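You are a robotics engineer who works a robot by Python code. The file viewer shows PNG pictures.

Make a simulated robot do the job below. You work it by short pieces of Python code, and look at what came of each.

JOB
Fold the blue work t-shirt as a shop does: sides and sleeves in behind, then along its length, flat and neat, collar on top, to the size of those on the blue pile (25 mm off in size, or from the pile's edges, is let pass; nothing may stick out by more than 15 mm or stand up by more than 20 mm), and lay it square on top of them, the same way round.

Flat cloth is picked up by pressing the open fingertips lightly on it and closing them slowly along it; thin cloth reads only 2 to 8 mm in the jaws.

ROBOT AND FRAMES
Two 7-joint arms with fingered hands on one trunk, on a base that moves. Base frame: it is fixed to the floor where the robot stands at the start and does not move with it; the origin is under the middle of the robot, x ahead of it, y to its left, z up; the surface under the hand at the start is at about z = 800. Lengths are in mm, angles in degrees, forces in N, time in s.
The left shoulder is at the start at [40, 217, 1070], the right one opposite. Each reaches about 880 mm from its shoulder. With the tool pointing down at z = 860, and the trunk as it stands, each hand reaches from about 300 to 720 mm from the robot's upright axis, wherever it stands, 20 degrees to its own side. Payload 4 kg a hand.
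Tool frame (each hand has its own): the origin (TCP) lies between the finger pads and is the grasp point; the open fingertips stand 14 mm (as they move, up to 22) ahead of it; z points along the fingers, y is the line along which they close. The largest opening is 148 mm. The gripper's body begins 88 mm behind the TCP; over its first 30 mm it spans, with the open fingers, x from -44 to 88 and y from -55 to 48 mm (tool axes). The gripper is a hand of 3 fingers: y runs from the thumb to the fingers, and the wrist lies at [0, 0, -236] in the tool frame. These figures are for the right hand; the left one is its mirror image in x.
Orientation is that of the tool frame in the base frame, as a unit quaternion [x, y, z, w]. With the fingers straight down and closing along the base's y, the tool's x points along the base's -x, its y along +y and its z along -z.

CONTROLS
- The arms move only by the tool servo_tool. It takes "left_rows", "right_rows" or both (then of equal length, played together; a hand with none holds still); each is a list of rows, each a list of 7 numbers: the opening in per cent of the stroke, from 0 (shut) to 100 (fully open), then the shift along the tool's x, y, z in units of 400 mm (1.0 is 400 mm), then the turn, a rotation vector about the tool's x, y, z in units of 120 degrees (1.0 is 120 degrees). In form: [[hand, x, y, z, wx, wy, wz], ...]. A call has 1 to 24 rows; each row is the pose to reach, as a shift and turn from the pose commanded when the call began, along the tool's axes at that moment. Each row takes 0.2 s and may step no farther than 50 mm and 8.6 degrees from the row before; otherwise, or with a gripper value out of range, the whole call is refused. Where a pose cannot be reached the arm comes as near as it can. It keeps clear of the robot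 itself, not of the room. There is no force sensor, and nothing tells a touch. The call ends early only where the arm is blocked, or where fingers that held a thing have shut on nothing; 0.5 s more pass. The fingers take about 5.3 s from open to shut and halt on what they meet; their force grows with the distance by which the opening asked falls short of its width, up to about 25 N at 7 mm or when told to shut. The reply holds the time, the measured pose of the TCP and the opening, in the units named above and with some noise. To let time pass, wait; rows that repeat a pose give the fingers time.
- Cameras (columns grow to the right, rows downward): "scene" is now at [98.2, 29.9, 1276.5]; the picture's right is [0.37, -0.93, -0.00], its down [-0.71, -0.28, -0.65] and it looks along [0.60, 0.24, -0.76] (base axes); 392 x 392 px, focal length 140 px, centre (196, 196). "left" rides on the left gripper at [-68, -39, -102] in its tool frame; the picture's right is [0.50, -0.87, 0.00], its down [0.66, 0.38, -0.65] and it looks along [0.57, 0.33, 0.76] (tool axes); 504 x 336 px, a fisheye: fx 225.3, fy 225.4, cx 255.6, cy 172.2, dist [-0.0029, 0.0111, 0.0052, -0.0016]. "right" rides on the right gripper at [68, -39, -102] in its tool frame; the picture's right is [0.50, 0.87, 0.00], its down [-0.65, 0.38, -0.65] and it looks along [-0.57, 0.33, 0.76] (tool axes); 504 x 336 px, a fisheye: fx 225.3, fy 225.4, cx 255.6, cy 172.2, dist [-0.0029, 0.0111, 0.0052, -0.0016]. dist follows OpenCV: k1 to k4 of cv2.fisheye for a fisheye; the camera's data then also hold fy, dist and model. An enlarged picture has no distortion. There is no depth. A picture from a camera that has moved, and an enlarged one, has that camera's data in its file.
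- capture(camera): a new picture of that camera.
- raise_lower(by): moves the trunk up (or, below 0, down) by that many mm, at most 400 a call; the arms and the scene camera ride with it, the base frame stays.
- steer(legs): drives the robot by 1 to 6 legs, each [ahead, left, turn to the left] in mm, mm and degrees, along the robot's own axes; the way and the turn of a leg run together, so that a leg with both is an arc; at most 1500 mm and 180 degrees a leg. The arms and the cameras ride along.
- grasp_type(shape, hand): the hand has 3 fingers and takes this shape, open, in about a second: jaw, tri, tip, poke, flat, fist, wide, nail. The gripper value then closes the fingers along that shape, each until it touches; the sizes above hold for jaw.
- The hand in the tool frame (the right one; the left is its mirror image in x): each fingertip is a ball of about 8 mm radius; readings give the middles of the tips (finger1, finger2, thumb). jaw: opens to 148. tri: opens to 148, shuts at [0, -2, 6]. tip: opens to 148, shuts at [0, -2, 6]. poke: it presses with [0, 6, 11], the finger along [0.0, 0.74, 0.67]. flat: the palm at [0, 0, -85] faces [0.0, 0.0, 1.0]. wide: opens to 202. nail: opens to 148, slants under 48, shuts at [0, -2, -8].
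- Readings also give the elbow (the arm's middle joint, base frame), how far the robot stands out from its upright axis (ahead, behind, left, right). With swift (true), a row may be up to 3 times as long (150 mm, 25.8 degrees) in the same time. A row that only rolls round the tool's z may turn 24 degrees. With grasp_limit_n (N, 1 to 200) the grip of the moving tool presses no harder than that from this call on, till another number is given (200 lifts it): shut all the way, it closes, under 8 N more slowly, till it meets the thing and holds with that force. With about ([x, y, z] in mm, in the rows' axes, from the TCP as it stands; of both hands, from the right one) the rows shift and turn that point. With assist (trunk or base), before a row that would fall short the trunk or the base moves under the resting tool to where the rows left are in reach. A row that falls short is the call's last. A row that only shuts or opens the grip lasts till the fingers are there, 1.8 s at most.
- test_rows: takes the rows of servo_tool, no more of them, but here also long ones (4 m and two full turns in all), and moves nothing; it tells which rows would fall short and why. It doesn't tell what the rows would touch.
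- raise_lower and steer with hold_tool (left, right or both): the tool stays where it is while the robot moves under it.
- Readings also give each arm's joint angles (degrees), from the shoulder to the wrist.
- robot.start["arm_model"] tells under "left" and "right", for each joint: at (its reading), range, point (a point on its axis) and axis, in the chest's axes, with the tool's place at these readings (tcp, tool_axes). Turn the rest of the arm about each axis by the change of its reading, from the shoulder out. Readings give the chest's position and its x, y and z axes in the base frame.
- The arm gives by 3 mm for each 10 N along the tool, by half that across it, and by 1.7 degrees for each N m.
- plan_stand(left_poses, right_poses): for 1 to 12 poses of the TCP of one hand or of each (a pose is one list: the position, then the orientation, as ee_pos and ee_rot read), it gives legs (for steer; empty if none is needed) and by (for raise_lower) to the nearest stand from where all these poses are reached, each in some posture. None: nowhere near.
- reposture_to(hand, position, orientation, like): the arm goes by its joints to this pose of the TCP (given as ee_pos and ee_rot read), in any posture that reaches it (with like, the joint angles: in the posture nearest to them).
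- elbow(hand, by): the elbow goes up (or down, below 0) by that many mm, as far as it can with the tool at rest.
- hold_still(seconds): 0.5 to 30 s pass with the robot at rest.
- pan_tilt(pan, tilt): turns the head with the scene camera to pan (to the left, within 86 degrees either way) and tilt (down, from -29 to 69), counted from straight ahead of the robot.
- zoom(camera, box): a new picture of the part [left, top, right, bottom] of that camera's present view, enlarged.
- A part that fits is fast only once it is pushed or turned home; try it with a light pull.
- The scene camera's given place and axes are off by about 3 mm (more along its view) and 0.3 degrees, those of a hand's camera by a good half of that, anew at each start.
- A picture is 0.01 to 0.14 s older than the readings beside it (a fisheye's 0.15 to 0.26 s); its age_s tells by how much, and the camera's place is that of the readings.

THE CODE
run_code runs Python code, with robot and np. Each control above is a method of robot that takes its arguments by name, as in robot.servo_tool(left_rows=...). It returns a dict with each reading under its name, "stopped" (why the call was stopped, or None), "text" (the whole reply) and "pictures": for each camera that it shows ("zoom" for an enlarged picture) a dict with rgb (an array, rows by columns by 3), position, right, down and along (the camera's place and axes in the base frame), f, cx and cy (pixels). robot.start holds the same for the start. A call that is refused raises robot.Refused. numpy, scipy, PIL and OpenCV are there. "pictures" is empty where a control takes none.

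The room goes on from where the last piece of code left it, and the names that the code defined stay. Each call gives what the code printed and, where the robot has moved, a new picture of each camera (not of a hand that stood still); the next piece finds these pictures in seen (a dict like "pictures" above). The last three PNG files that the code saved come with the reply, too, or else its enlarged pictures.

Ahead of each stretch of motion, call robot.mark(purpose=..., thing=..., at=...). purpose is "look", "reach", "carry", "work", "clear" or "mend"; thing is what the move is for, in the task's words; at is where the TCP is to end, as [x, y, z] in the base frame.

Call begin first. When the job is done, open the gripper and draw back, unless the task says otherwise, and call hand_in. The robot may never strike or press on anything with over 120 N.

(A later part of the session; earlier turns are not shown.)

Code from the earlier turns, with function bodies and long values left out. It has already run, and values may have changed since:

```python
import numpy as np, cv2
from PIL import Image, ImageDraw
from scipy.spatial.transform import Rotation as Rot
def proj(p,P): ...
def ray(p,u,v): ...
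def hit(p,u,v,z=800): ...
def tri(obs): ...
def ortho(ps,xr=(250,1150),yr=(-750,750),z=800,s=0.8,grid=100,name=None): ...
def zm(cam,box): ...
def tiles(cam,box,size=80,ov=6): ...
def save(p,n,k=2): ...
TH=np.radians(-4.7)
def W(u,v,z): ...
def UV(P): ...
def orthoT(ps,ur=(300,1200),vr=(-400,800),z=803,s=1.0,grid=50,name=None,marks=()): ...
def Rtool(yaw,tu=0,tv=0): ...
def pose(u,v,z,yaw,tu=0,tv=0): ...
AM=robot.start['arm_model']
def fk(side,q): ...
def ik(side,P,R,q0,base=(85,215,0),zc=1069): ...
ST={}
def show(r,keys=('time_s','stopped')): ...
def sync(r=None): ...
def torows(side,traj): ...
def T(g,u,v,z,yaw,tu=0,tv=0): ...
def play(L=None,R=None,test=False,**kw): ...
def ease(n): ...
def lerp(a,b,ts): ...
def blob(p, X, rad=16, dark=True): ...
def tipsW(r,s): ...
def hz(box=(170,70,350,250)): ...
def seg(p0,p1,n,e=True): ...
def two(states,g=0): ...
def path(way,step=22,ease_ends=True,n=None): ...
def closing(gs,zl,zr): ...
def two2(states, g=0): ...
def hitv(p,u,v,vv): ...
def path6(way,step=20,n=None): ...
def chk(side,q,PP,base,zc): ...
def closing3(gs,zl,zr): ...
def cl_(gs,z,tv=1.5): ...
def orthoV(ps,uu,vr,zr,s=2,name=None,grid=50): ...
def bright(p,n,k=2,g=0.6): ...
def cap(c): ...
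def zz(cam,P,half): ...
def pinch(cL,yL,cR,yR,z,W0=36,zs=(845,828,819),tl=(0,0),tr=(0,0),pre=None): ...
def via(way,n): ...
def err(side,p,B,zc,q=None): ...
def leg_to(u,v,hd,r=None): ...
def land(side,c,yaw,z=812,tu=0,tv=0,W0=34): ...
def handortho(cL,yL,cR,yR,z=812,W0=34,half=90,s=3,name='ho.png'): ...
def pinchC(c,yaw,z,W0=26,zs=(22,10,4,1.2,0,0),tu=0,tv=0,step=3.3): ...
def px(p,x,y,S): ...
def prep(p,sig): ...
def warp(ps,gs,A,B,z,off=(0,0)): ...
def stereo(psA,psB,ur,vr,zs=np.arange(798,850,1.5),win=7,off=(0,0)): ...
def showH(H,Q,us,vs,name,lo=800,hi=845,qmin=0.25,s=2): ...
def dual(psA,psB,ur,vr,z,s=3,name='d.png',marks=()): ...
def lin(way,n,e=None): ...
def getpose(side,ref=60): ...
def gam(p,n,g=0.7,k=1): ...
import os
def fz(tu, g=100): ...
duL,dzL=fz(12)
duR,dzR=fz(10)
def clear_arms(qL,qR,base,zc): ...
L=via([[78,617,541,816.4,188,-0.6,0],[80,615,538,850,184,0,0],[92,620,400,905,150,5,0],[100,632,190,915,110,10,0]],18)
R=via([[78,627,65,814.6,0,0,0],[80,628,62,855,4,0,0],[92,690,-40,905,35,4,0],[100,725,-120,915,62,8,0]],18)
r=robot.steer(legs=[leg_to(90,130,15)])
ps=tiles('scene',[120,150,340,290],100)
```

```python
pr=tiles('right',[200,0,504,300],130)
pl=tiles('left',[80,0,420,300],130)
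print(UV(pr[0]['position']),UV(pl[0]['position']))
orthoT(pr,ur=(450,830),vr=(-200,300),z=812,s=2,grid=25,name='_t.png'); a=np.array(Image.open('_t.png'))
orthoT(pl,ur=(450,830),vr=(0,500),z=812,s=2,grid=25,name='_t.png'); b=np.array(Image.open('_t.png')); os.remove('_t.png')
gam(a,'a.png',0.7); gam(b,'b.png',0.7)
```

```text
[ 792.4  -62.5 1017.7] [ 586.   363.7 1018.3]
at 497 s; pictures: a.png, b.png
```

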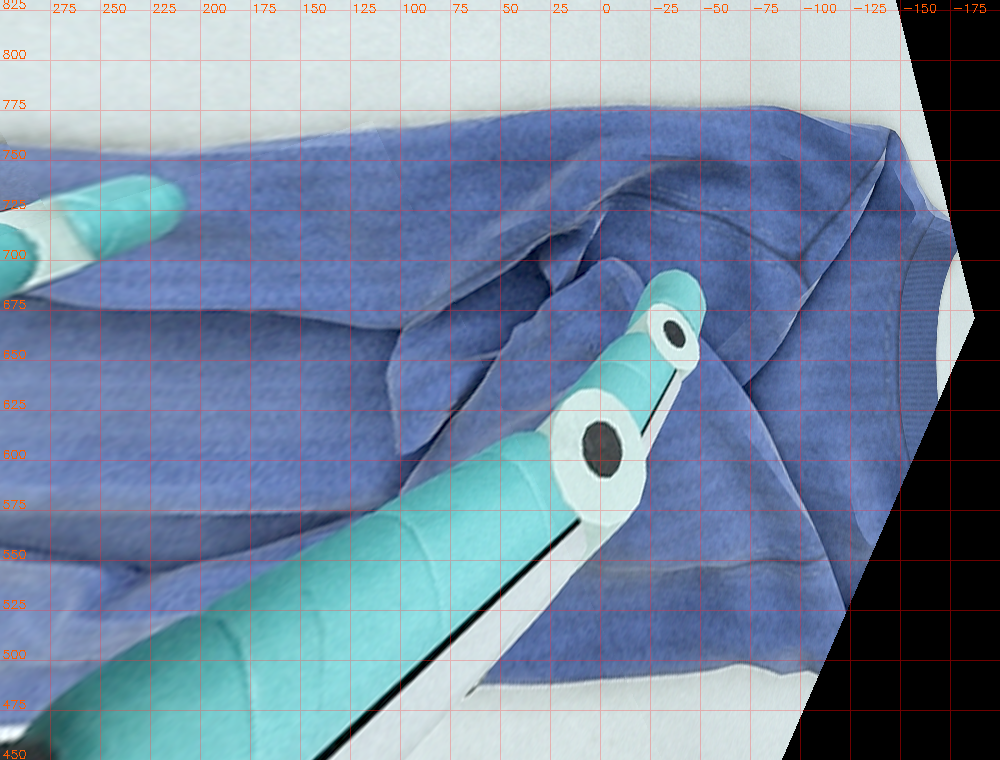

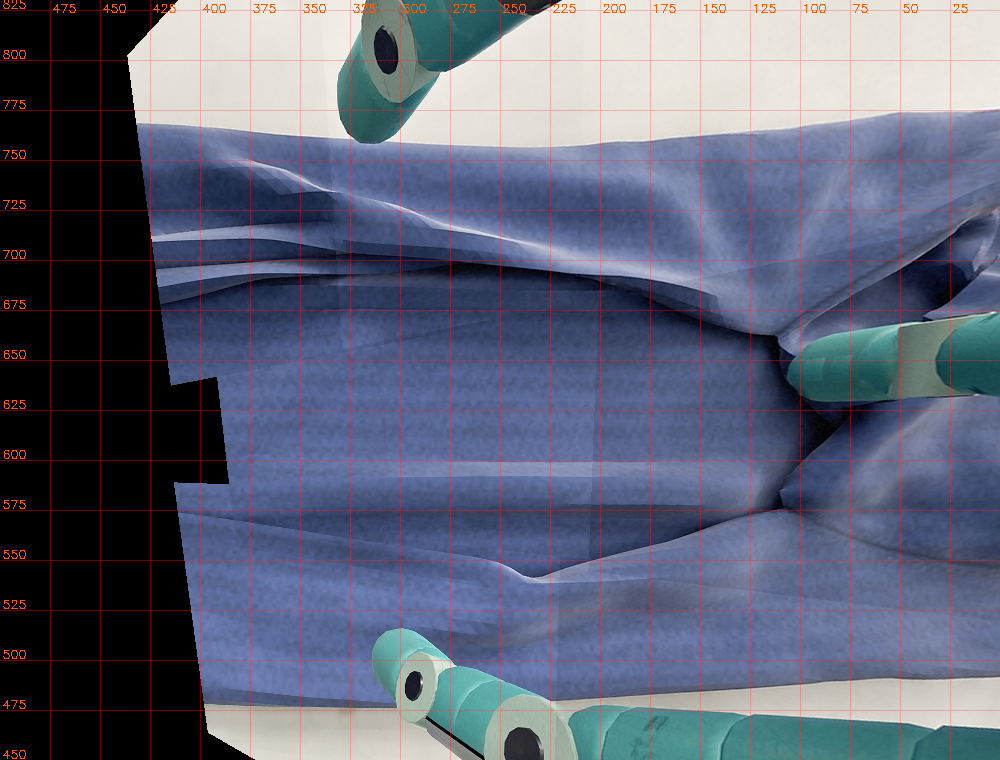

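```python
r=ST['r']
for b in ((90,400,15),(90,360,15)):
    print(b)
    qL,eL=ik('left',W(503+duL,215,823),Rtool(90,12),np.array(r['left_joint angles']),b,1150)
    qR,eR=ik('right',W(757+duR,215,821),Rtool(90,10),np.array(r['right_joint angles']),b,1150)
    A_,B_=clear_arms(qL,qR,b,1150); print(qL,round(eL,1),qR,round(eR,1),' L',np.round(A_[3]),np.round(A_[5]),' R',np.round(B_[3]),np.round(B_[5]))
    qL,eL=ik('left',W(525,500,814),Rtool(165),qL,b,1150)
    qR,eR=ik('right',W(720,500,814),Rtool(140),qR,b,1150)
    qR,eR=ik('right',W(720,500,814),Rtool(185),qR,b,1150)
    A_,B_=clear_arms(qL,qR,b,1150); print(qL,round(eL,1),qR,round(eR,1),' L',np.round(A_[3]),np.round(A_[5]),' R',np.round(B_[3]),np.round(B_[5]))
print(AM['left']['range'],AM['right']['range'])
```

```text
(90, 400, 15)
[  71.4  -21.   -90.    77.7 -152.8  103.2   50.6] 48.6 [  86.3   40.7 -103.8   64.9 -114.8   78.9   18.8] 0.0  L [ 419.  548. 1047.] [ 480.  275. 1051.]  R [ 528.   70. 1125.] [ 755.  215. 1053.]
[  64.8    9.9  -75.4   96.7 -159.1  127.4   95.8] 0.0 [  86.     4.2 -107.9   44.4 -105.6   88.9  -66.7] 0.0  L [ 389.  740. 1004.] [ 525.  500. 1050.]  R [ 539.  298. 1118.] [ 720.  500. 1050.]
(90, 360, 15)
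[  72.2  -21.   -90.    76.3 -153.5  107.1   47.6] 17.9 [  86.2   36.3 -103.7   64.  -115.6   79.7   22.1] 0.0  L [ 420.  508. 1052.] [ 487.  237. 1053.]  R [ 537.   56. 1124.] [ 755.  215. 1053.]
[  63.7   15.   -72.9   98.9 -160.   128.6   91.3] 0.0 [  83.6   -5.7 -106.    27.6 -106.8   92.6  -74.6] 0.0  L [ 374.  730. 1001.] [ 525.  500. 1050.]  R [ 516.  317. 1104.] [ 720.  500. 1050.]
[[-66.0, 170.0], [-23.0, 147.0], [-147.0, 147.0], [2.0, 144.0], [-164.0, 164.0], [-164.0, 164.0], [-172.0, 172.0]] [[-66.0, 170.0], [-23.0, 147.0], [-147.0, 147.0], [2.0, 144.0], [-164.0, 164.0], [-164.0, 164.0], [-172.0, 172.0]]
at 497 s; pictures: none, as the robot has not moved
```

```python
robot.mark(purpose="reach",thing="both side folds of the shirt, at mid-length",at=[float(x) for x in W(542,215,823)])
r=robot.steer(legs=[leg_to(90,285,15)]); show(r); sync()
pL=getpose('left',120); pR=getpose('right',90); print(pL,pR)
uL=502+duL; uR=736+duR; zL=814.6+dzL; zR=814.6+dzR; vs=218
L=via([[100,*pL],[100,560,290,895,102,11,0],[100,uL,vs,858,90,12,0]],11)+[T(100,uL,vs,zL+h,90,12) for h in (22,10,3,0,0)]
R=via([[100,*pR],[100,778,200,890,85,9,1],[100,uR,vs,858,90,10,0]],11)+[T(100,uR,vs,zR+h,90,10) for h in (22,10,3,0,0)]
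L2=lin([[100,uL,vs,zL,90,12,0],[100,uL-3,vs,zL,90,12,0]],6); R2=lin([[100,uR,vs,zR,90,10,0],[100,uR+21,vs,zR,90,10,0]],6)
r=play(L+L2,R+R2,test=True)
if 'every row' in r['text']:
    r=play(L,R); print(tipsW(r,'left'),tipsW(r,'right'))
    robot.mark(purpose="work",thing="blue work t-shirt: stretch it flat across",at=[float(x) for x in W(uR+21,vs,zR)])
    r=play(L2,R2)
    ps=tiles('scene',[140,150,380,300],100)
    orthoT(ps,ur=(380,900),vr=(-300,650),z=812,s=1.4,name='o.png')
    a=cap('left'); b=cap('right')
    gam(np.concatenate([a['rgb'],b['rgb']],0),'h.png',0.8,2)
```

```text
t 499.6 stopped None base [ 93.  287.1] 10.3 chest z 1151.6
left uvz [610.  441.7 914.9] w 146.1 tips [[-70.8, 40.5, 5.9], [71.3, 41.2, 5.8], [-0.2, -82.4, 5.6]] q [96.9, 14.1, -100.5, 91.2, -122.0, 94.5, 69.8]
right uvz [781.  167.4 915.3] w 146.9 tips [[71.1, 41.4, 6.1], [-71.9, 41.0, 6.1], [-0.1, -81.8, 5.9]] q [96.3, 37.3, -102.3, 70.7, -114.3, 91.4, 33.7]
[np.float64(609.9617347820554), np.float64(441.6645017450072), np.float64(914.9), np.float64(125.62943349517798), np.float64(9.514519584372295), np.float64(2.8085070762717383)] [np.float64(781.0131954113986), np.float64(167.3578160507496), np.float64(915.3), np.float64(77.48500057598477), np.float64(7.866623545879572), np.float64(2.1475329404848145)]
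every row is in reach
left fingertips at the last pose, as now bent (base frame): [[521.0, 248.0, 808.0], [510.0, 106.0, 808.0], [635.0, 167.0, 834.0]]
right fingertips at the last pose, as now bent (base frame): [[767.0, 85.0, 809.0], [778.0, 226.0, 809.0], [893.0, 146.0, 830.0]]
t 503.3 stopped None base [ 93. 287.] 10.3 chest z 1151.7
left uvz [540.7 218.  825.5] w 147.2 tips [[-70.8, 40.5, 5.9], [71.0, 40.1, 4.9], [-0.2, -82.4, 5.6]] q [88.7, -14.0, -106.4, 86.7, -128.4, 87.2, 64.3]
right uvz [775.2 219.6 824.8] w 147.9 tips [[71.6, 41.0, 5.9], [-71.9, 41.0, 6.1], [-0.1, -81.8, 5.9]] q [87.2, 29.7, -103.6, 68.1, -118.6, 82.1, 32.2]
TEXT ["left joints allow a turn about the tool's z of: [240.0, -130.0]", "right joints allow a turn about the tool's z of: [160.0, -200.0]"]
[[502.  288.7 811.3]
 [502.7 146.9 812.6]
 [622.5 218.5 836.9]] [[736.  147.9 812. ]
 [735.7 291.4 811.9]
 [856.8 219.9 832.8]]
t 505.1 stopped None base [ 93. 287.] 10.3 chest z 1151.7
left uvz [538.3 218.6 824.9] w 146.4 tips [[-70.8, 40.5, 5.9], [70.4, 40.0, 4.9], [-0.2, -82.4, 5.6]] q [88.7, -13.9, -106.5, 87.4, -128.7, 87.3, 64.9]
right uvz [795.6 218.8 824. ] w 147.9 tips [[71.5, 40.3, 6.5], [-71.9, 41.0, 6.1], [-0.1, -81.8, 5.9]] q [86.6, 27.0, -103.1, 59.9, -116.4, 82.1, 26.5]
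TEXT ["left joints allow a turn about the tool's z of: [250.0, -130.0]", "right joints allow a turn about the tool's z of: [160.0, -200.0]"]
at 505 s; pictures: scene, right, left, o.png, h.png
```

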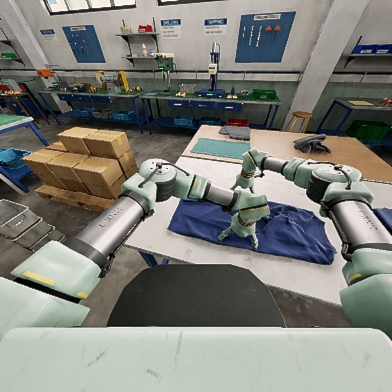

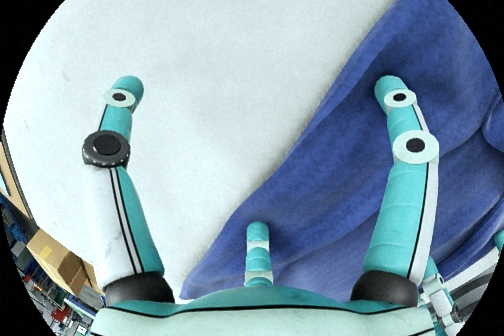

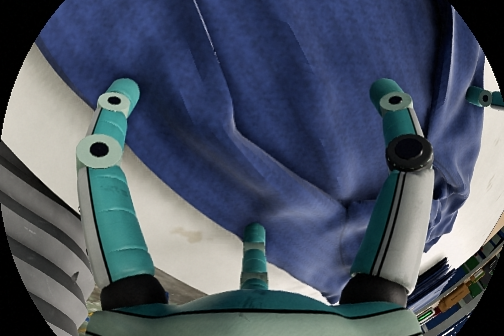

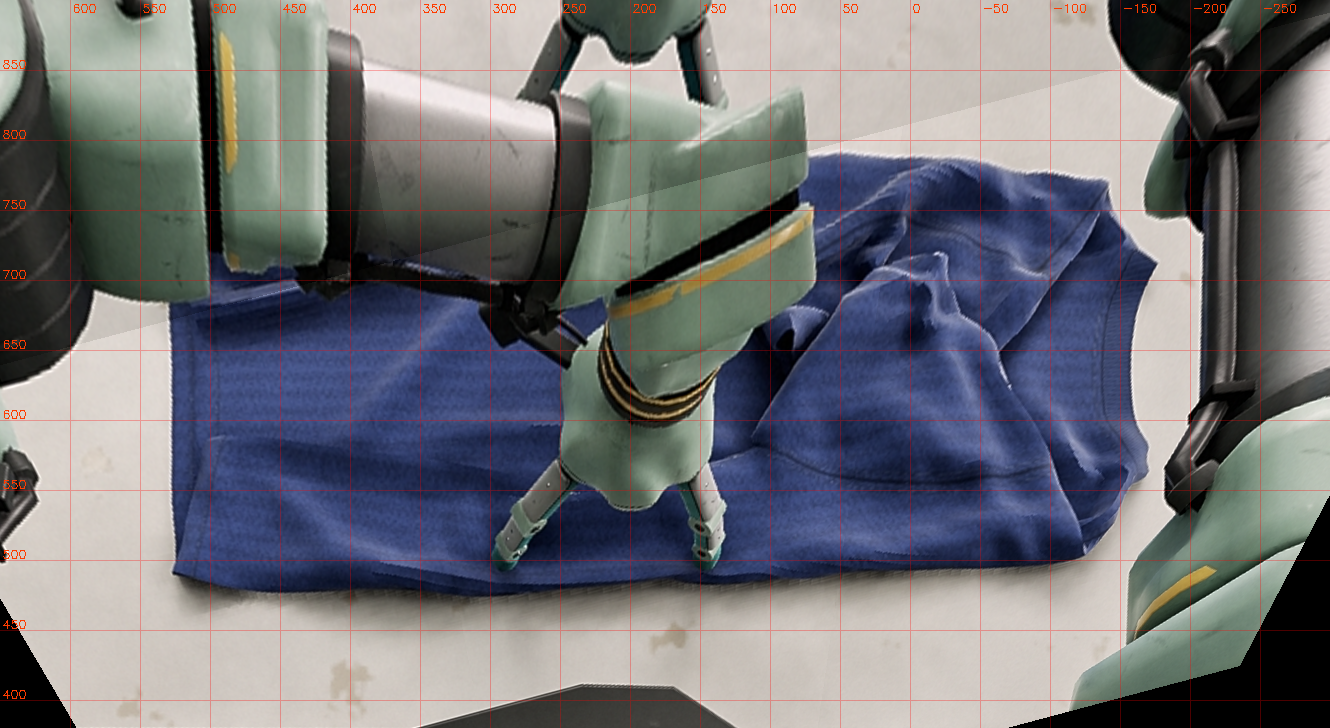

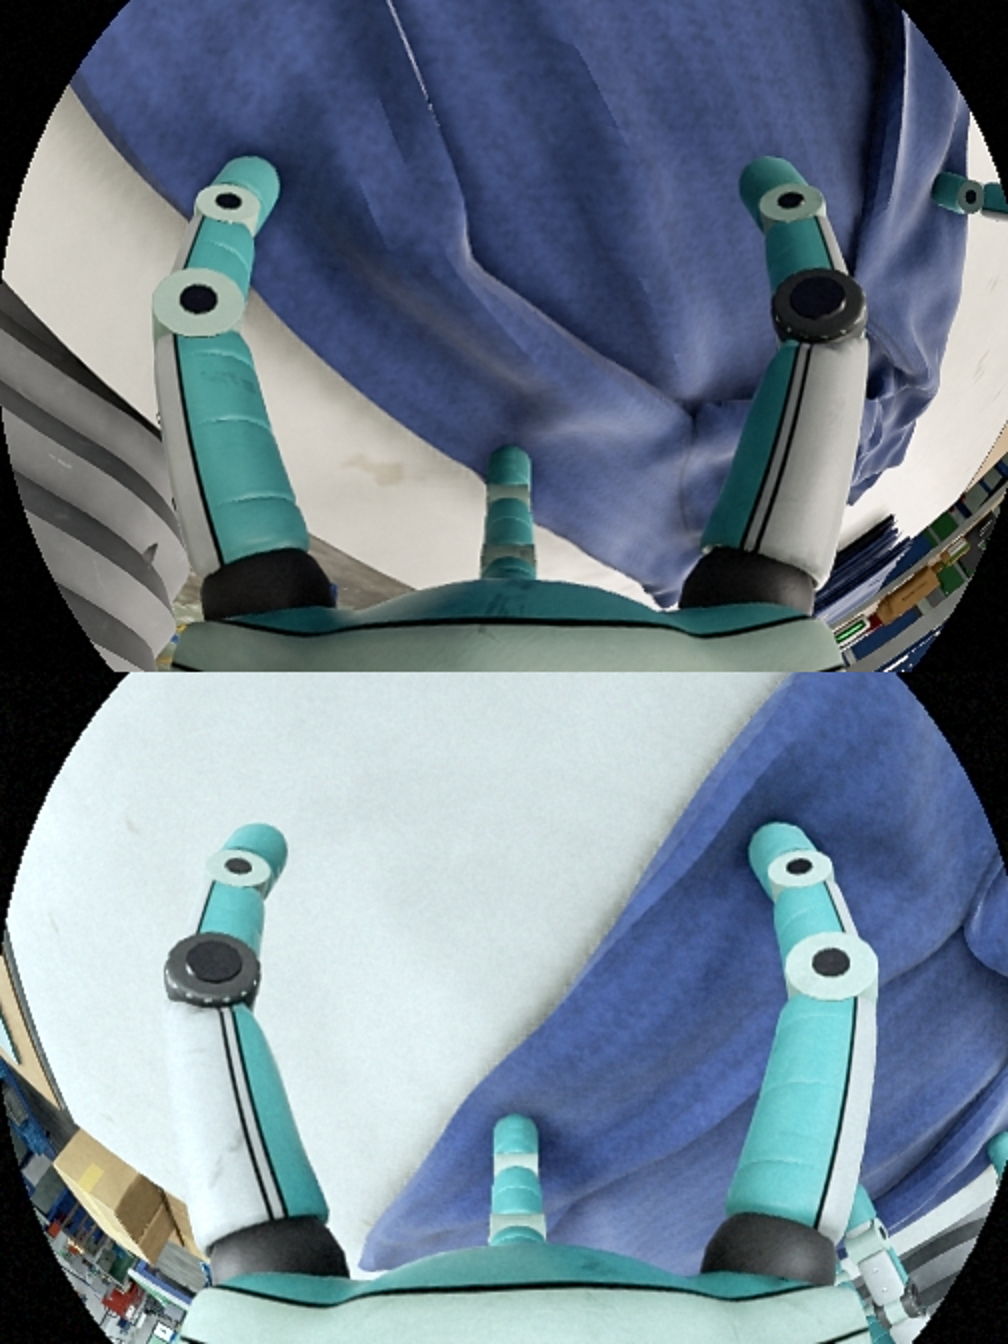

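```python
robot.mark(purpose="reach",thing="hem corners of the shirt",at=[float(x) for x in W(522,505,814)])
n=18
L=via([[100,uL-3,vs,zL,90,12,0],[100,uL-3,vs+4,865,92,11,0],[70,532,255,905,125,5,0],[33,522,300,905,165,0,0]],n)
R=via([[100,uR+21,vs,zR,90,10,0],[100,uR+18,vs+4,865,92,9,0],[70,765,260,905,130,5,0],[33,735,300,905,175,3,0]],n)
gs=[100,100,100]+list(np.linspace(100,33,n-3+1)[1:])
L=[(g,)+p[1:] for g,p in zip(gs,L)]; R=[(g,)+p[1:] for g,p in zip(gs,R)]
r=play(L,R,test=True)
if 'every row' in r['text']:
    r=play(L,R)
    r=robot.steer(legs=[leg_to(90,480,15)]); show(r); sync()
    print(getpose('left',160),getpose('right',180))
    ps=tiles('scene',[150,150,392,330],100)
    orthoT(ps,ur=(380,900),vr=(-300,650),z=812,s=1.4,name='o.png')
    a=cap('left'); b=cap('right')
    gam(np.concatenate([a['rgb'],b['rgb']],0),'h.png',0.8,2)
```

```text
every row is in reach
left fingertips at the last pose, as now bent (base frame): [[464.0, 242.0, 899.0], [598.0, 194.0, 899.0], [572.0, 334.0, 899.0]]
right fingertips at the last pose, as now bent (base frame): [[820.0, 187.0, 903.0], [680.0, 211.0, 895.0], [771.0, 320.0, 899.0]]
t 509.4 stopped None base [ 93. 287.] 10.3 chest z 1151.6
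left uvz [521.9 301.  904.8] w 45.0 tips [[-21.5, 12.0, 3.5], [22.5, 12.1, 3.1], [0.4, -25.8, 3.7]] q [90.3, -0.4, -91.9, 93.7, -124.0, 106.7, 120.5]
right uvz [735.2 300.8 904.9] w 47.6 tips [[27.0, 16.0, 6.1], [-27.9, 15.9, 4.8], [-0.3, -31.2, 5.8]] q [98.5, 20.1, -109.6, 66.6, -105.7, 91.1, -52.8]
TEXT ["left joints allow a turn about the tool's z of: [300.0, -70.0]", "right joints allow a turn about the tool's z of: [250.0, -120.0]"]
t 511.8 stopped None base [ 83.1 484.8] 10.5 chest z 1151.6
left uvz [515.7 498.1 904.8] w 48.4 tips [[-28.0, 14.8, 6.1], [28.0, 15.7, 6.1], [-0.3, -31.4, 6.0]] q [90.3, -0.5, -92.0, 93.8, -124.0, 106.7, 120.5]
right uvz [728.4 498.5 905.2] w 47.6 tips [[27.0, 16.0, 6.1], [-28.2, 15.7, 6.5], [0.7, -31.9, 5.8]] q [98.5, 20.1, -109.6, 66.8, -105.8, 91.1, -52.6]
[np.float64(515.7179515868821), np.float64(498.1321856806989), np.float64(904.8), np.float64(165.24795590046298), np.float64(-0.10407238579786095), np.float64(0.1241430854421458)] [np.float64(728.4062260898795), np.float64(498.4606501956792), np.float64(905.2), np.float64(175.05830430624786), np.float64(2.980085288103435), np.float64(-0.006287001218975591)]
at 512 s; pictures: scene, right, left, o.png, h.png
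```

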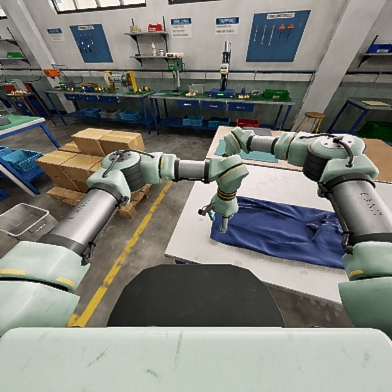

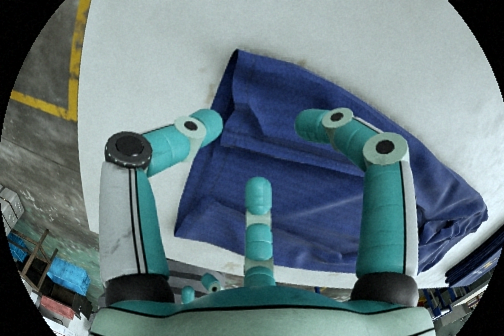

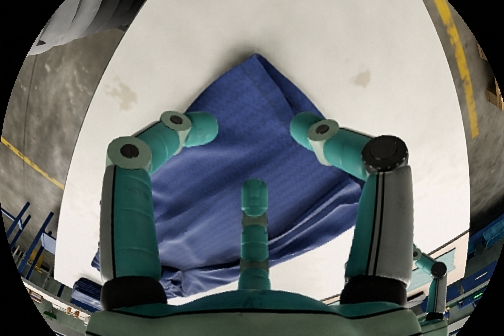

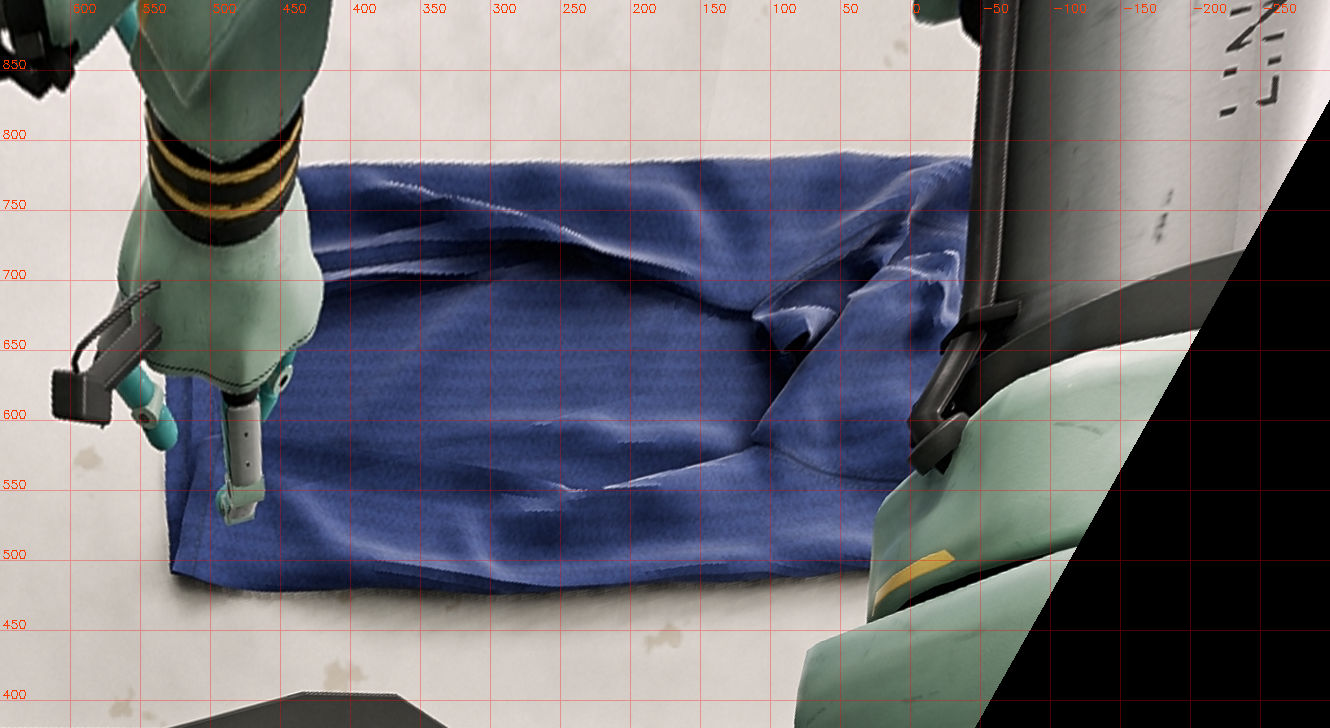

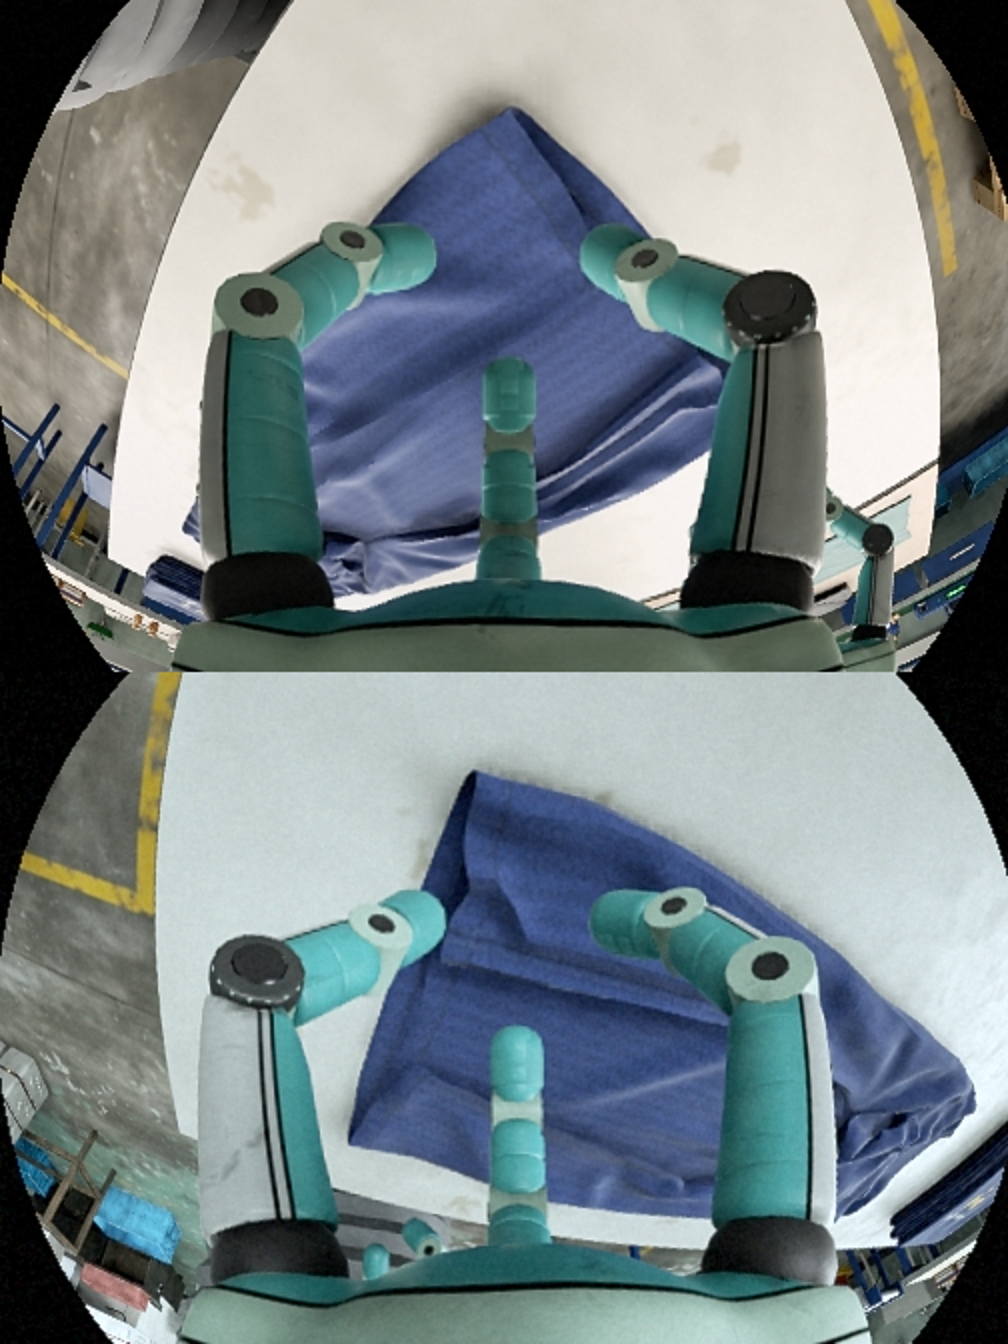

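```python
pr=tiles('right',[150,20,400,280],130)
pl=tiles('left',[130,20,400,260],130)
cL=(528,506); cR=(728,510)
ims=[]
for p_,sd,c_,y_,ur in ((pl,'left',cL,180,(460,660)),(pr,'right',cR,180,(600,800))):
    orthoT(p_,ur=ur,vr=(400,570),z=808,s=4,grid=25,name='_t.png',marks=land(sd,c_,y_,W0=33)+[c_]); ims.append(np.array(Image.open('_t.png')))
os.remove('_t.png')
gam(np.concatenate(ims,1),'d.png',0.7)
```

```text
at 512 s; pictures: d.png
```

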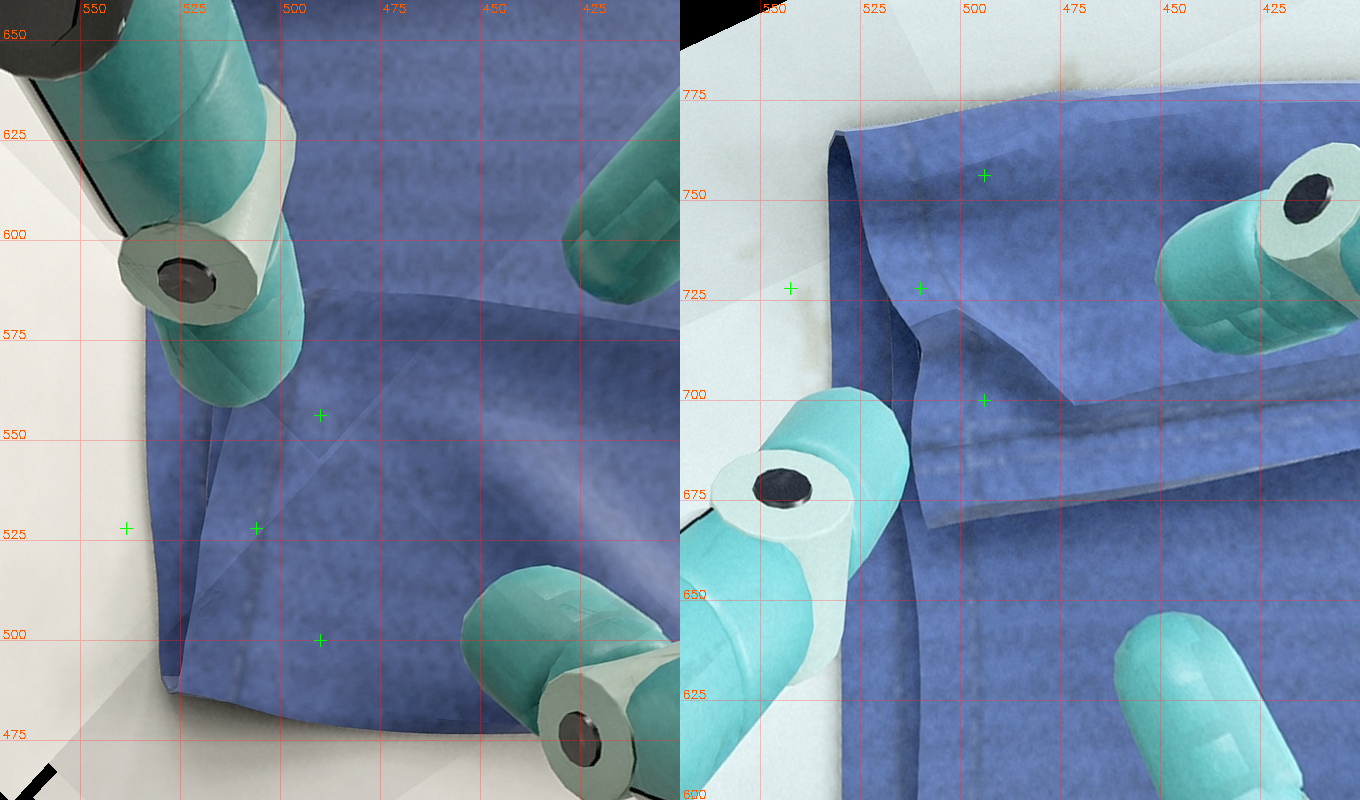

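```python
r=ST['r']; qL=np.array(r['left_joint angles']); qR=np.array(r['right_joint angles'])
def both(b,pl_,pr_,zc=1151):
    global qL,qR
    qL,eL=ik('left',W(*pl_[:3]),Rtool(*pl_[3:]),qL,b,zc); qR,eR=ik('right',W(*pr_[:3]),Rtool(*pr_[3:]),qR,b,zc)
    A_,B_=clear_arms(qL,qR,b,zc)
    seg=lambda a,b_: np.array([np.array(a)+(np.array(b_)-np.array(a))*t for t in np.linspace(0,1,12)])
    SL=np.r_[seg(A_[3],A_[5]),seg(A_[5],A_[-1])[:8]]; SR=np.r_[seg(B_[3],B_[5]),seg(B_[5],B_[-1])[:8]]
    d=np.linalg.norm(SL[:,None]-SR[None],axis=2).min()
    print(b,pl_[1:3],np.round(qL),round(eL,1),np.round(qR),round(eR,1),'clear',round(d))
b=(83,485,15.2)
both(b,(531,499,814,180,0,0),(724,499,814,180,0,0))
both(b,(531,420,930,180,0,-12),(724,420,930,180,3,0))
both(b,(531,330,1040,180,0,-25),(724,330,1040,180,8,0))
both(b,(531,250,1112,180,0,-35),(724,250,1112,180,12,0))
b=(88,165,15.2)
both(b,(531,250,1112,180,0,-35),(724,250,1112,180,12,0))
both(b,(531,150,1025,180,0,-35),(724,150,1025,180,8,-10))
both(b,(531,50,935,180,0,-35),(724,50,935,180,4,-22))
both(b,(531,-65,835,180,0,-35),(724,-65,835,180,0,-35))
```

```text
(83, 485, 15.2) (499, 814) [  79.   -2.  -95.   85. -132.  101.  132.] 0.0 [  88.   18. -110.   59. -105.   85.  -60.] 0.0 clear 149
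(83, 485, 15.2) (420, 930) [  85.   -7.  -83.   84. -125.  104.  133.] 0.0 [ 102.   32. -111.   76. -106.   92.  -61.] 0.0 clear 171
(83, 485, 15.2) (330, 1040) [  90.  -15.  -70.   75. -120.  102.  134.] 0.0 [ 117.   43. -114.   82. -107.  100.  -70.] 0.0 clear 180
(83, 485, 15.2) (250, 1112) [109. -21. -85.  62. -81.  75. 136.] 0.1 [ 128.   50. -118.   81. -109.  106.  -82.] 0.0 clear 181
(88, 165, 15.2) (250, 1112) [106.  25. -86.  95. -78.  83. 120.] 0.0 [ 117.    9. -108.   56. -105.  106.  -65.] 0.0 clear 181
(88, 165, 15.2) (150, 1025) [ 98.  14. -89.  97. -87.  70. 136.] 0.0 [ 113.   19. -115.   71. -109.  105.  -63.] 0.0 clear 183
(88, 165, 15.2) (50, 935) [ 90.  -1. -94.  90. -96.  61. 146.] 0.0 [ 107.   24. -125.   75. -114.  104.  -63.] 0.0 clear 173
(88, 165, 15.2) (-65, 835) [  78.  -20. -100.   67. -100.   55.  143.] 0.0 [  97.   27. -134.   71. -120.  101.  -64.] 0.0 clear 150
at 512 s; pictures: none, as the robot has not moved
```

```python
pL=getpose('left',170); pR=getpose('right',180)
cL=(531,509); cR=(724,509)
AL=via([[33,*pL],[30,cL[0],cL[1],850,180,0,0]],4); AR=via([[33,*pR],[30,cR[0],cR[1],850,180,0,0]],4)
BL,BR=pinch(cL,180,cR,180,(814.3,814.3),W0=30,zs=(833,821))
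print(len(AL+BL))
r=play(AL+BL,AR+BR,test=True)
if 'every row' in r['text']:
    r=play(AL+BL[:5],AR+BR[:5])
    robot.mark(purpose="work",thing="hem: pinch, and fold the shirt along its length",at=[float(x) for x in W(531,270,1110)])
    r=play(BL[5:],BR[5:])
    pL=getpose('left',180); pR=getpose('right',180); print(pL,pR)
    L=via([[0,*pL],[0,531,490,850,180,0,-3],[0,531,462,895,180,0,-8]],7); R=via([[0,*pR],[0,724,490,850,180,1,0],[0,724,462,895,180,2,0]],7)
    r=play(L,R)
    a=cap('left'); b=cap('right')
    gam(np.concatenate([a['rgb'],b['rgb']],0),'h.png',0.7,2)
    q=zm('scene',[190,170,330,290]); gam(q,'z.png',0.65,2.6)
```

```text
20
every row is in reach
left fingertips at the last pose, as now bent (base frame): [[541.0, 441.0, 808.0], [597.0, 436.0, 808.0], [573.0, 486.0, 808.0]]
right fingertips at the last pose, as now bent (base frame): [[788.0, 420.0, 808.0], [733.0, 425.0, 808.0], [765.0, 470.0, 808.0]]
t 513.7 stopped None base [ 83.1 484.7] 10.5 chest z 1151.8
left uvz [530.9 508.9 817.9] w 44.2 tips [[-25.9, 14.8, 5.6], [25.5, 14.4, 5.3], [-0.2, -30.4, 6.0]] q [80.2, 0.0, -95.3, 88.3, -131.5, 101.5, 132.6]
right uvz [724.1 509.6 817.9] w 44.5 tips [[26.4, 15.0, 6.4], [-25.9, 15.5, 6.1], [-0.1, -30.1, 5.3]] q [89.0, 16.1, -110.0, 58.4, -105.1, 85.6, -58.9]
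TEXT ["left joints allow a turn about the tool's z of: [310.0, -60.0]", "right joints allow a turn about the tool's z of: [240.0, -110.0]"]
t 516.6 stopped None base [ 83.1 484.7] 10.5 chest z 1151.7
left uvz [531.4 499.8 818.1] w 0.8 tips [[-8.9, 6.3, 6.1], [9.2, 6.2, 5.6], [-0.3, -7.5, 6.7]] q [80.2, -1.5, -95.3, 87.1, -131.6, 101.7, 132.9]
right uvz [723.6 501.  817.9] w 0.8 tips [[9.5, 6.7, 5.3], [-9.7, 6.0, 6.3], [0.0, -6.2, 6.6]] q [89.2, 17.6, -110.0, 60.0, -105.2, 85.3, -58.7]
TEXT ["left joints allow a turn about the tool's z of: [310.0, -60.0]", "right joints allow a turn about the tool's z of: [240.0, -110.0]"]
[np.float64(531.0000000000001), np.float64(499.01), np.float64(814.3), np.float64(180.0), np.float64(0.0), np.float64(0.0)] [np.float64(724.0), np.float64(499.01000000000005), np.float64(814.3), np.float64(180.0), np.float64(0.0), np.float64(0.0)]
t 518.6 stopped None base [ 83.1 484.7] 10.5 chest z 1151.6
left uvz [530.9 462.  894.8] w 0.5 tips [[-8.9, 6.3, 6.1], [9.2, 6.2, 5.6], [0.3, -6.6, 7.8]] q [84.3, -1.7, -86.7, 89.5, -126.3, 103.1, 133.7]
right uvz [723.6 462.4 894.8] w 0.8 tips [[9.5, 6.7, 5.3], [-9.9, 6.1, 4.4], [0.0, -6.2, 6.6]] q [98.5, 25.2, -110.7, 71.3, -105.4, 90.0, -57.9]
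TEXT ["left joints allow a turn about the tool's z of: [310.0, -60.0]", "right joints allow a turn about the tool's z of: [250.0, -110.0]"]
at 519 s; pictures: scene, right, left, h.png, z.png
```

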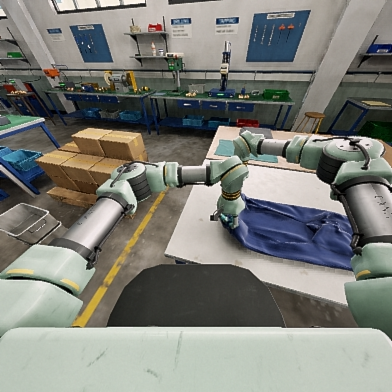

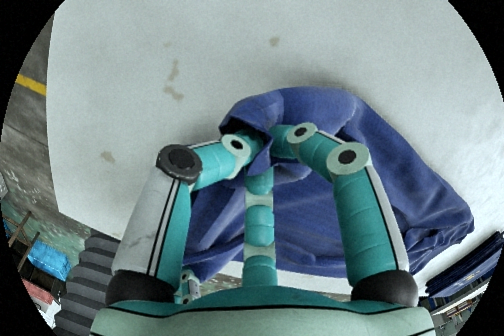

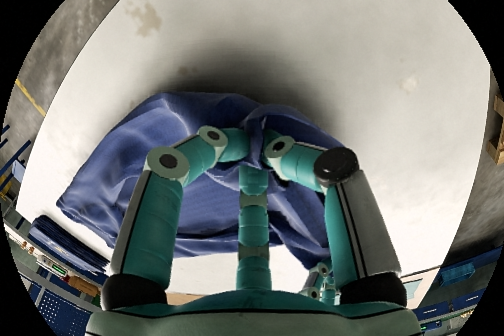

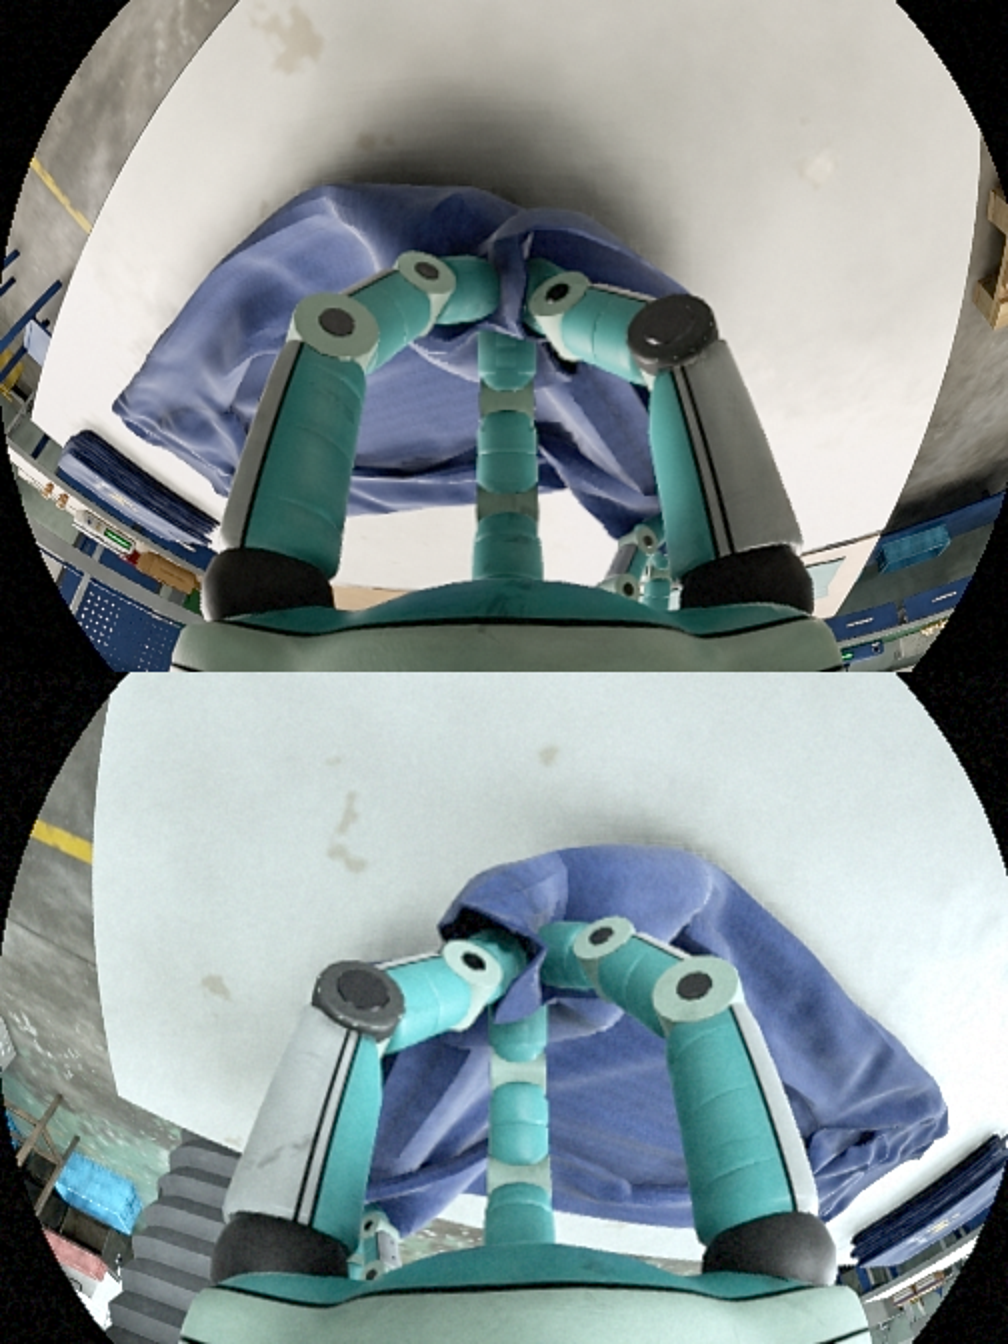

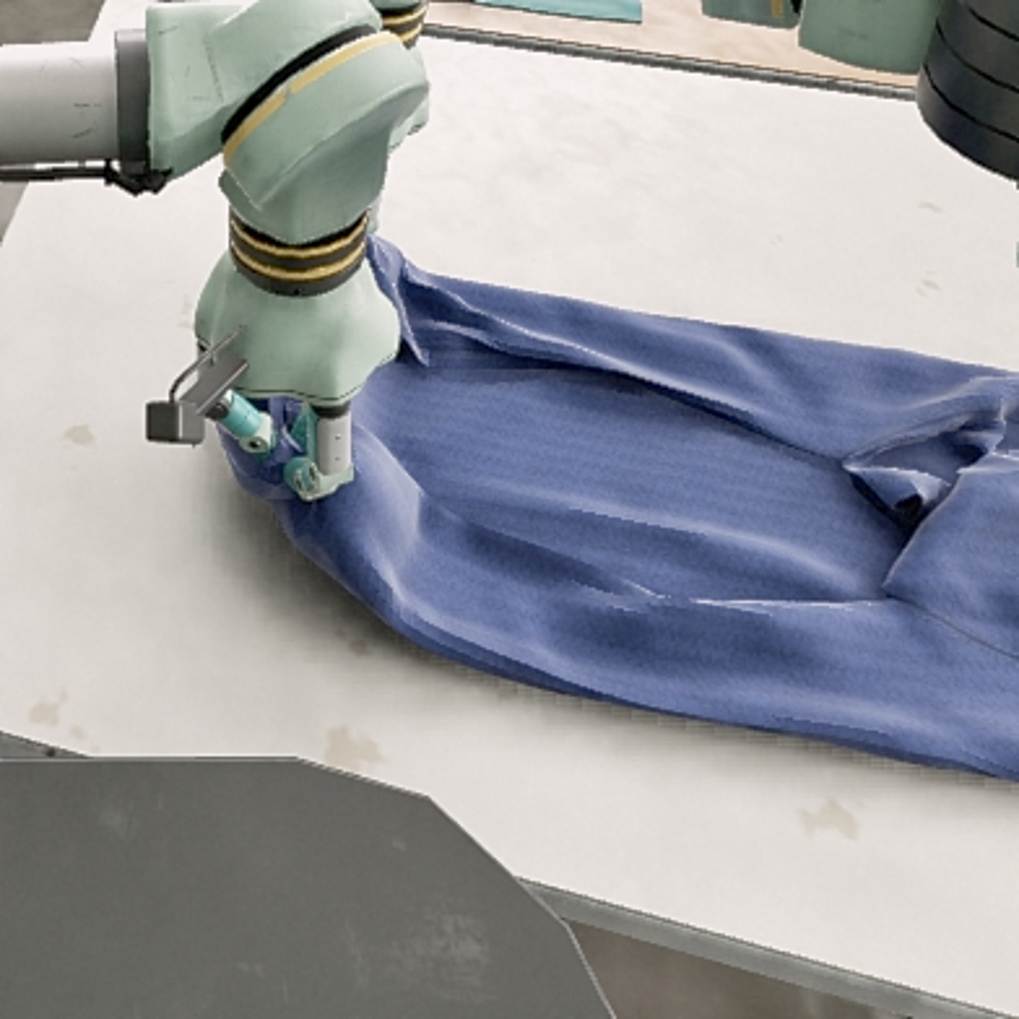

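```python
q=zm('left',[190,80,370,290]); gam(q,'z.png',0.6,1.8)
q=zm('right',[150,80,330,290]); gam(q,'z2.png',0.6,1.8)
```

```text
at 519 s; pictures: z.png, z2.png
```

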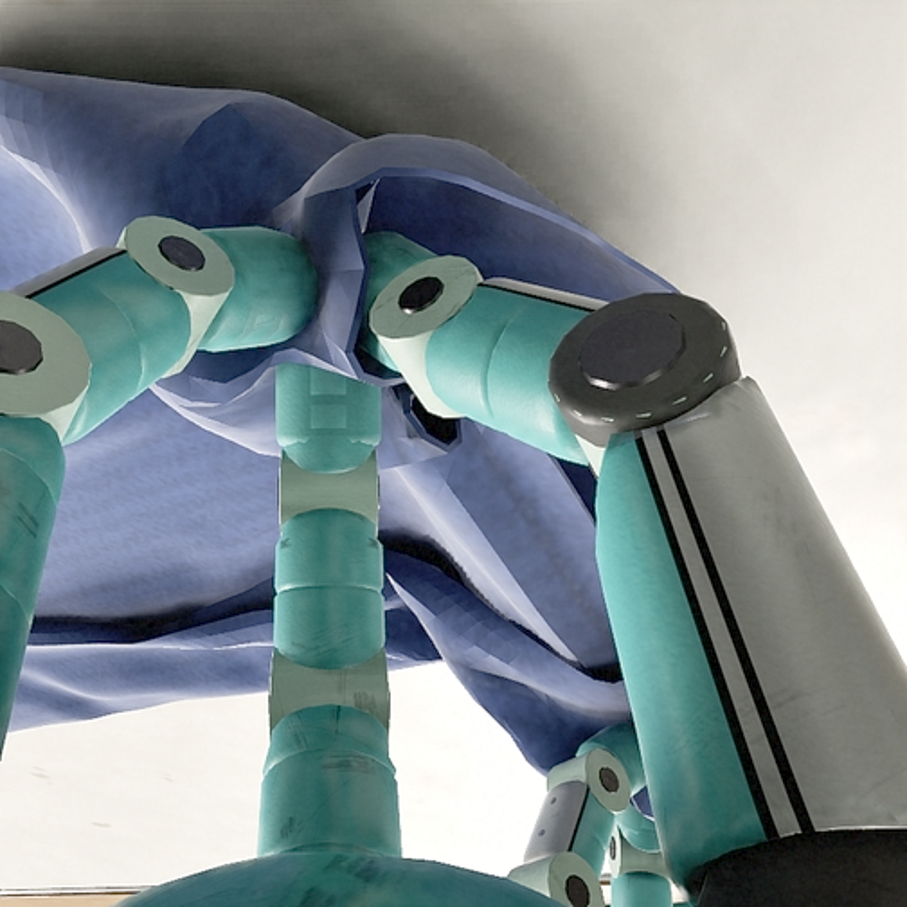

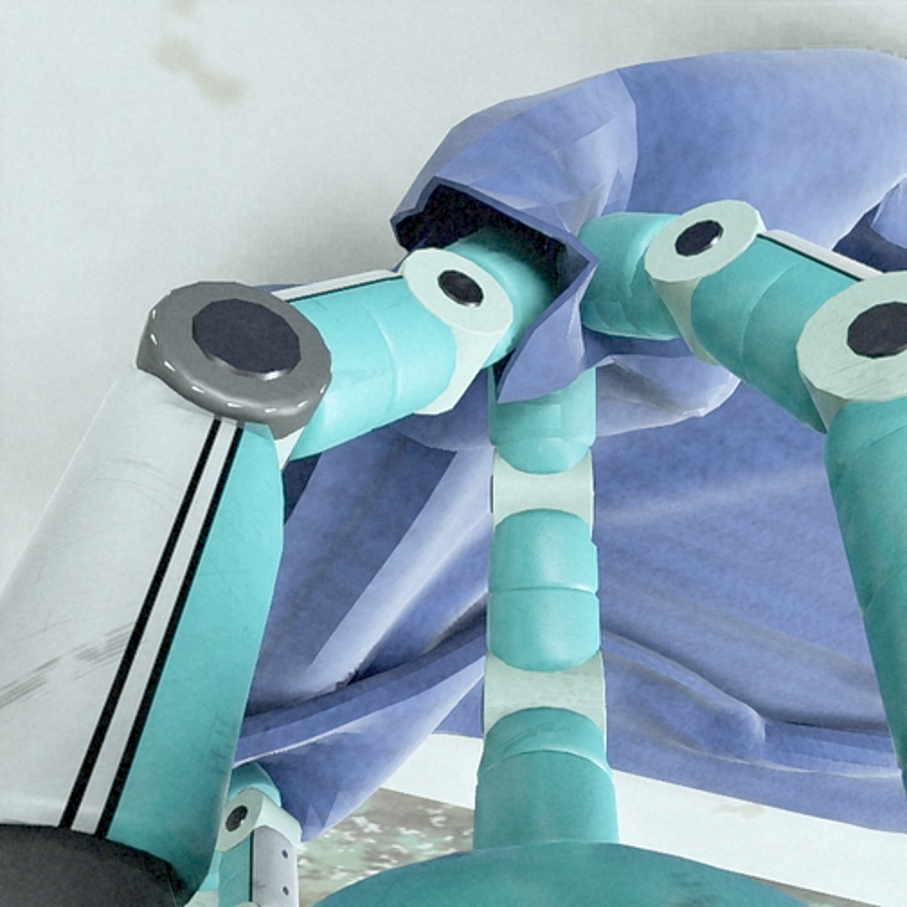

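```python
L=via([[0,531,462,895,180,0,-8],[0,530,405,965,180,0,-16],[0,529,335,1045,180,0,-27],[0,529,272,1105,180,0,-35]],14)
R=via([[0,724,462,895,180,2,0],[0,725,405,965,180,5,0],[0,726,335,1045,180,9,0],[0,726,272,1105,180,12,0]],14)
r=play(L,R,test=True)
if 'every row' in r['text']:
    r=play(L,R)
    a=cap('left'); b=cap('right')
    gam(np.concatenate([a['rgb'],b['rgb']],0),'h.png',0.7,2)
    q=zm('scene',[230,130,392,300]); gam(q,'z.png',0.65,2.6)
```

```text
every row is in reach
left fingertips at the last pose, as now bent (base frame): [[539.0, 221.0, 1104.0], [557.0, 220.0, 1104.0], [549.0, 230.0, 1096.0]]
right fingertips at the last pose, as now bent (base frame): [[755.0, 205.0, 1101.0], [736.0, 206.0, 1098.0], [747.0, 218.0, 1099.0]]
t 522.0 stopped None base [ 83.1 484.7] 10.5 chest z 1151.6
left uvz [ 528.2  272.5 1105.2] w 0.5 tips [[-8.9, 6.3, 6.1], [9.2, 6.2, 5.6], [0.0, -6.4, 5.6]] q [93.4, -19.6, -63.4, 71.0, -116.7, 97.1, 136.6]
right uvz [ 725.3  271.5 1104.6] w 0.8 tips [[9.5, 6.7, 5.3], [-9.9, 6.1, 4.4], [0.0, -6.2, 6.6]] q [127.2, 48.0, -116.7, 82.9, -108.1, 104.8, -78.1]
TEXT ["left joints allow a turn about the tool's z of: [310.0, -40.0]", "right joints allow a turn about the tool's z of: [280.0, -90.0]"]
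at 523 s; pictures: scene, right, left, h.png, z.png
```

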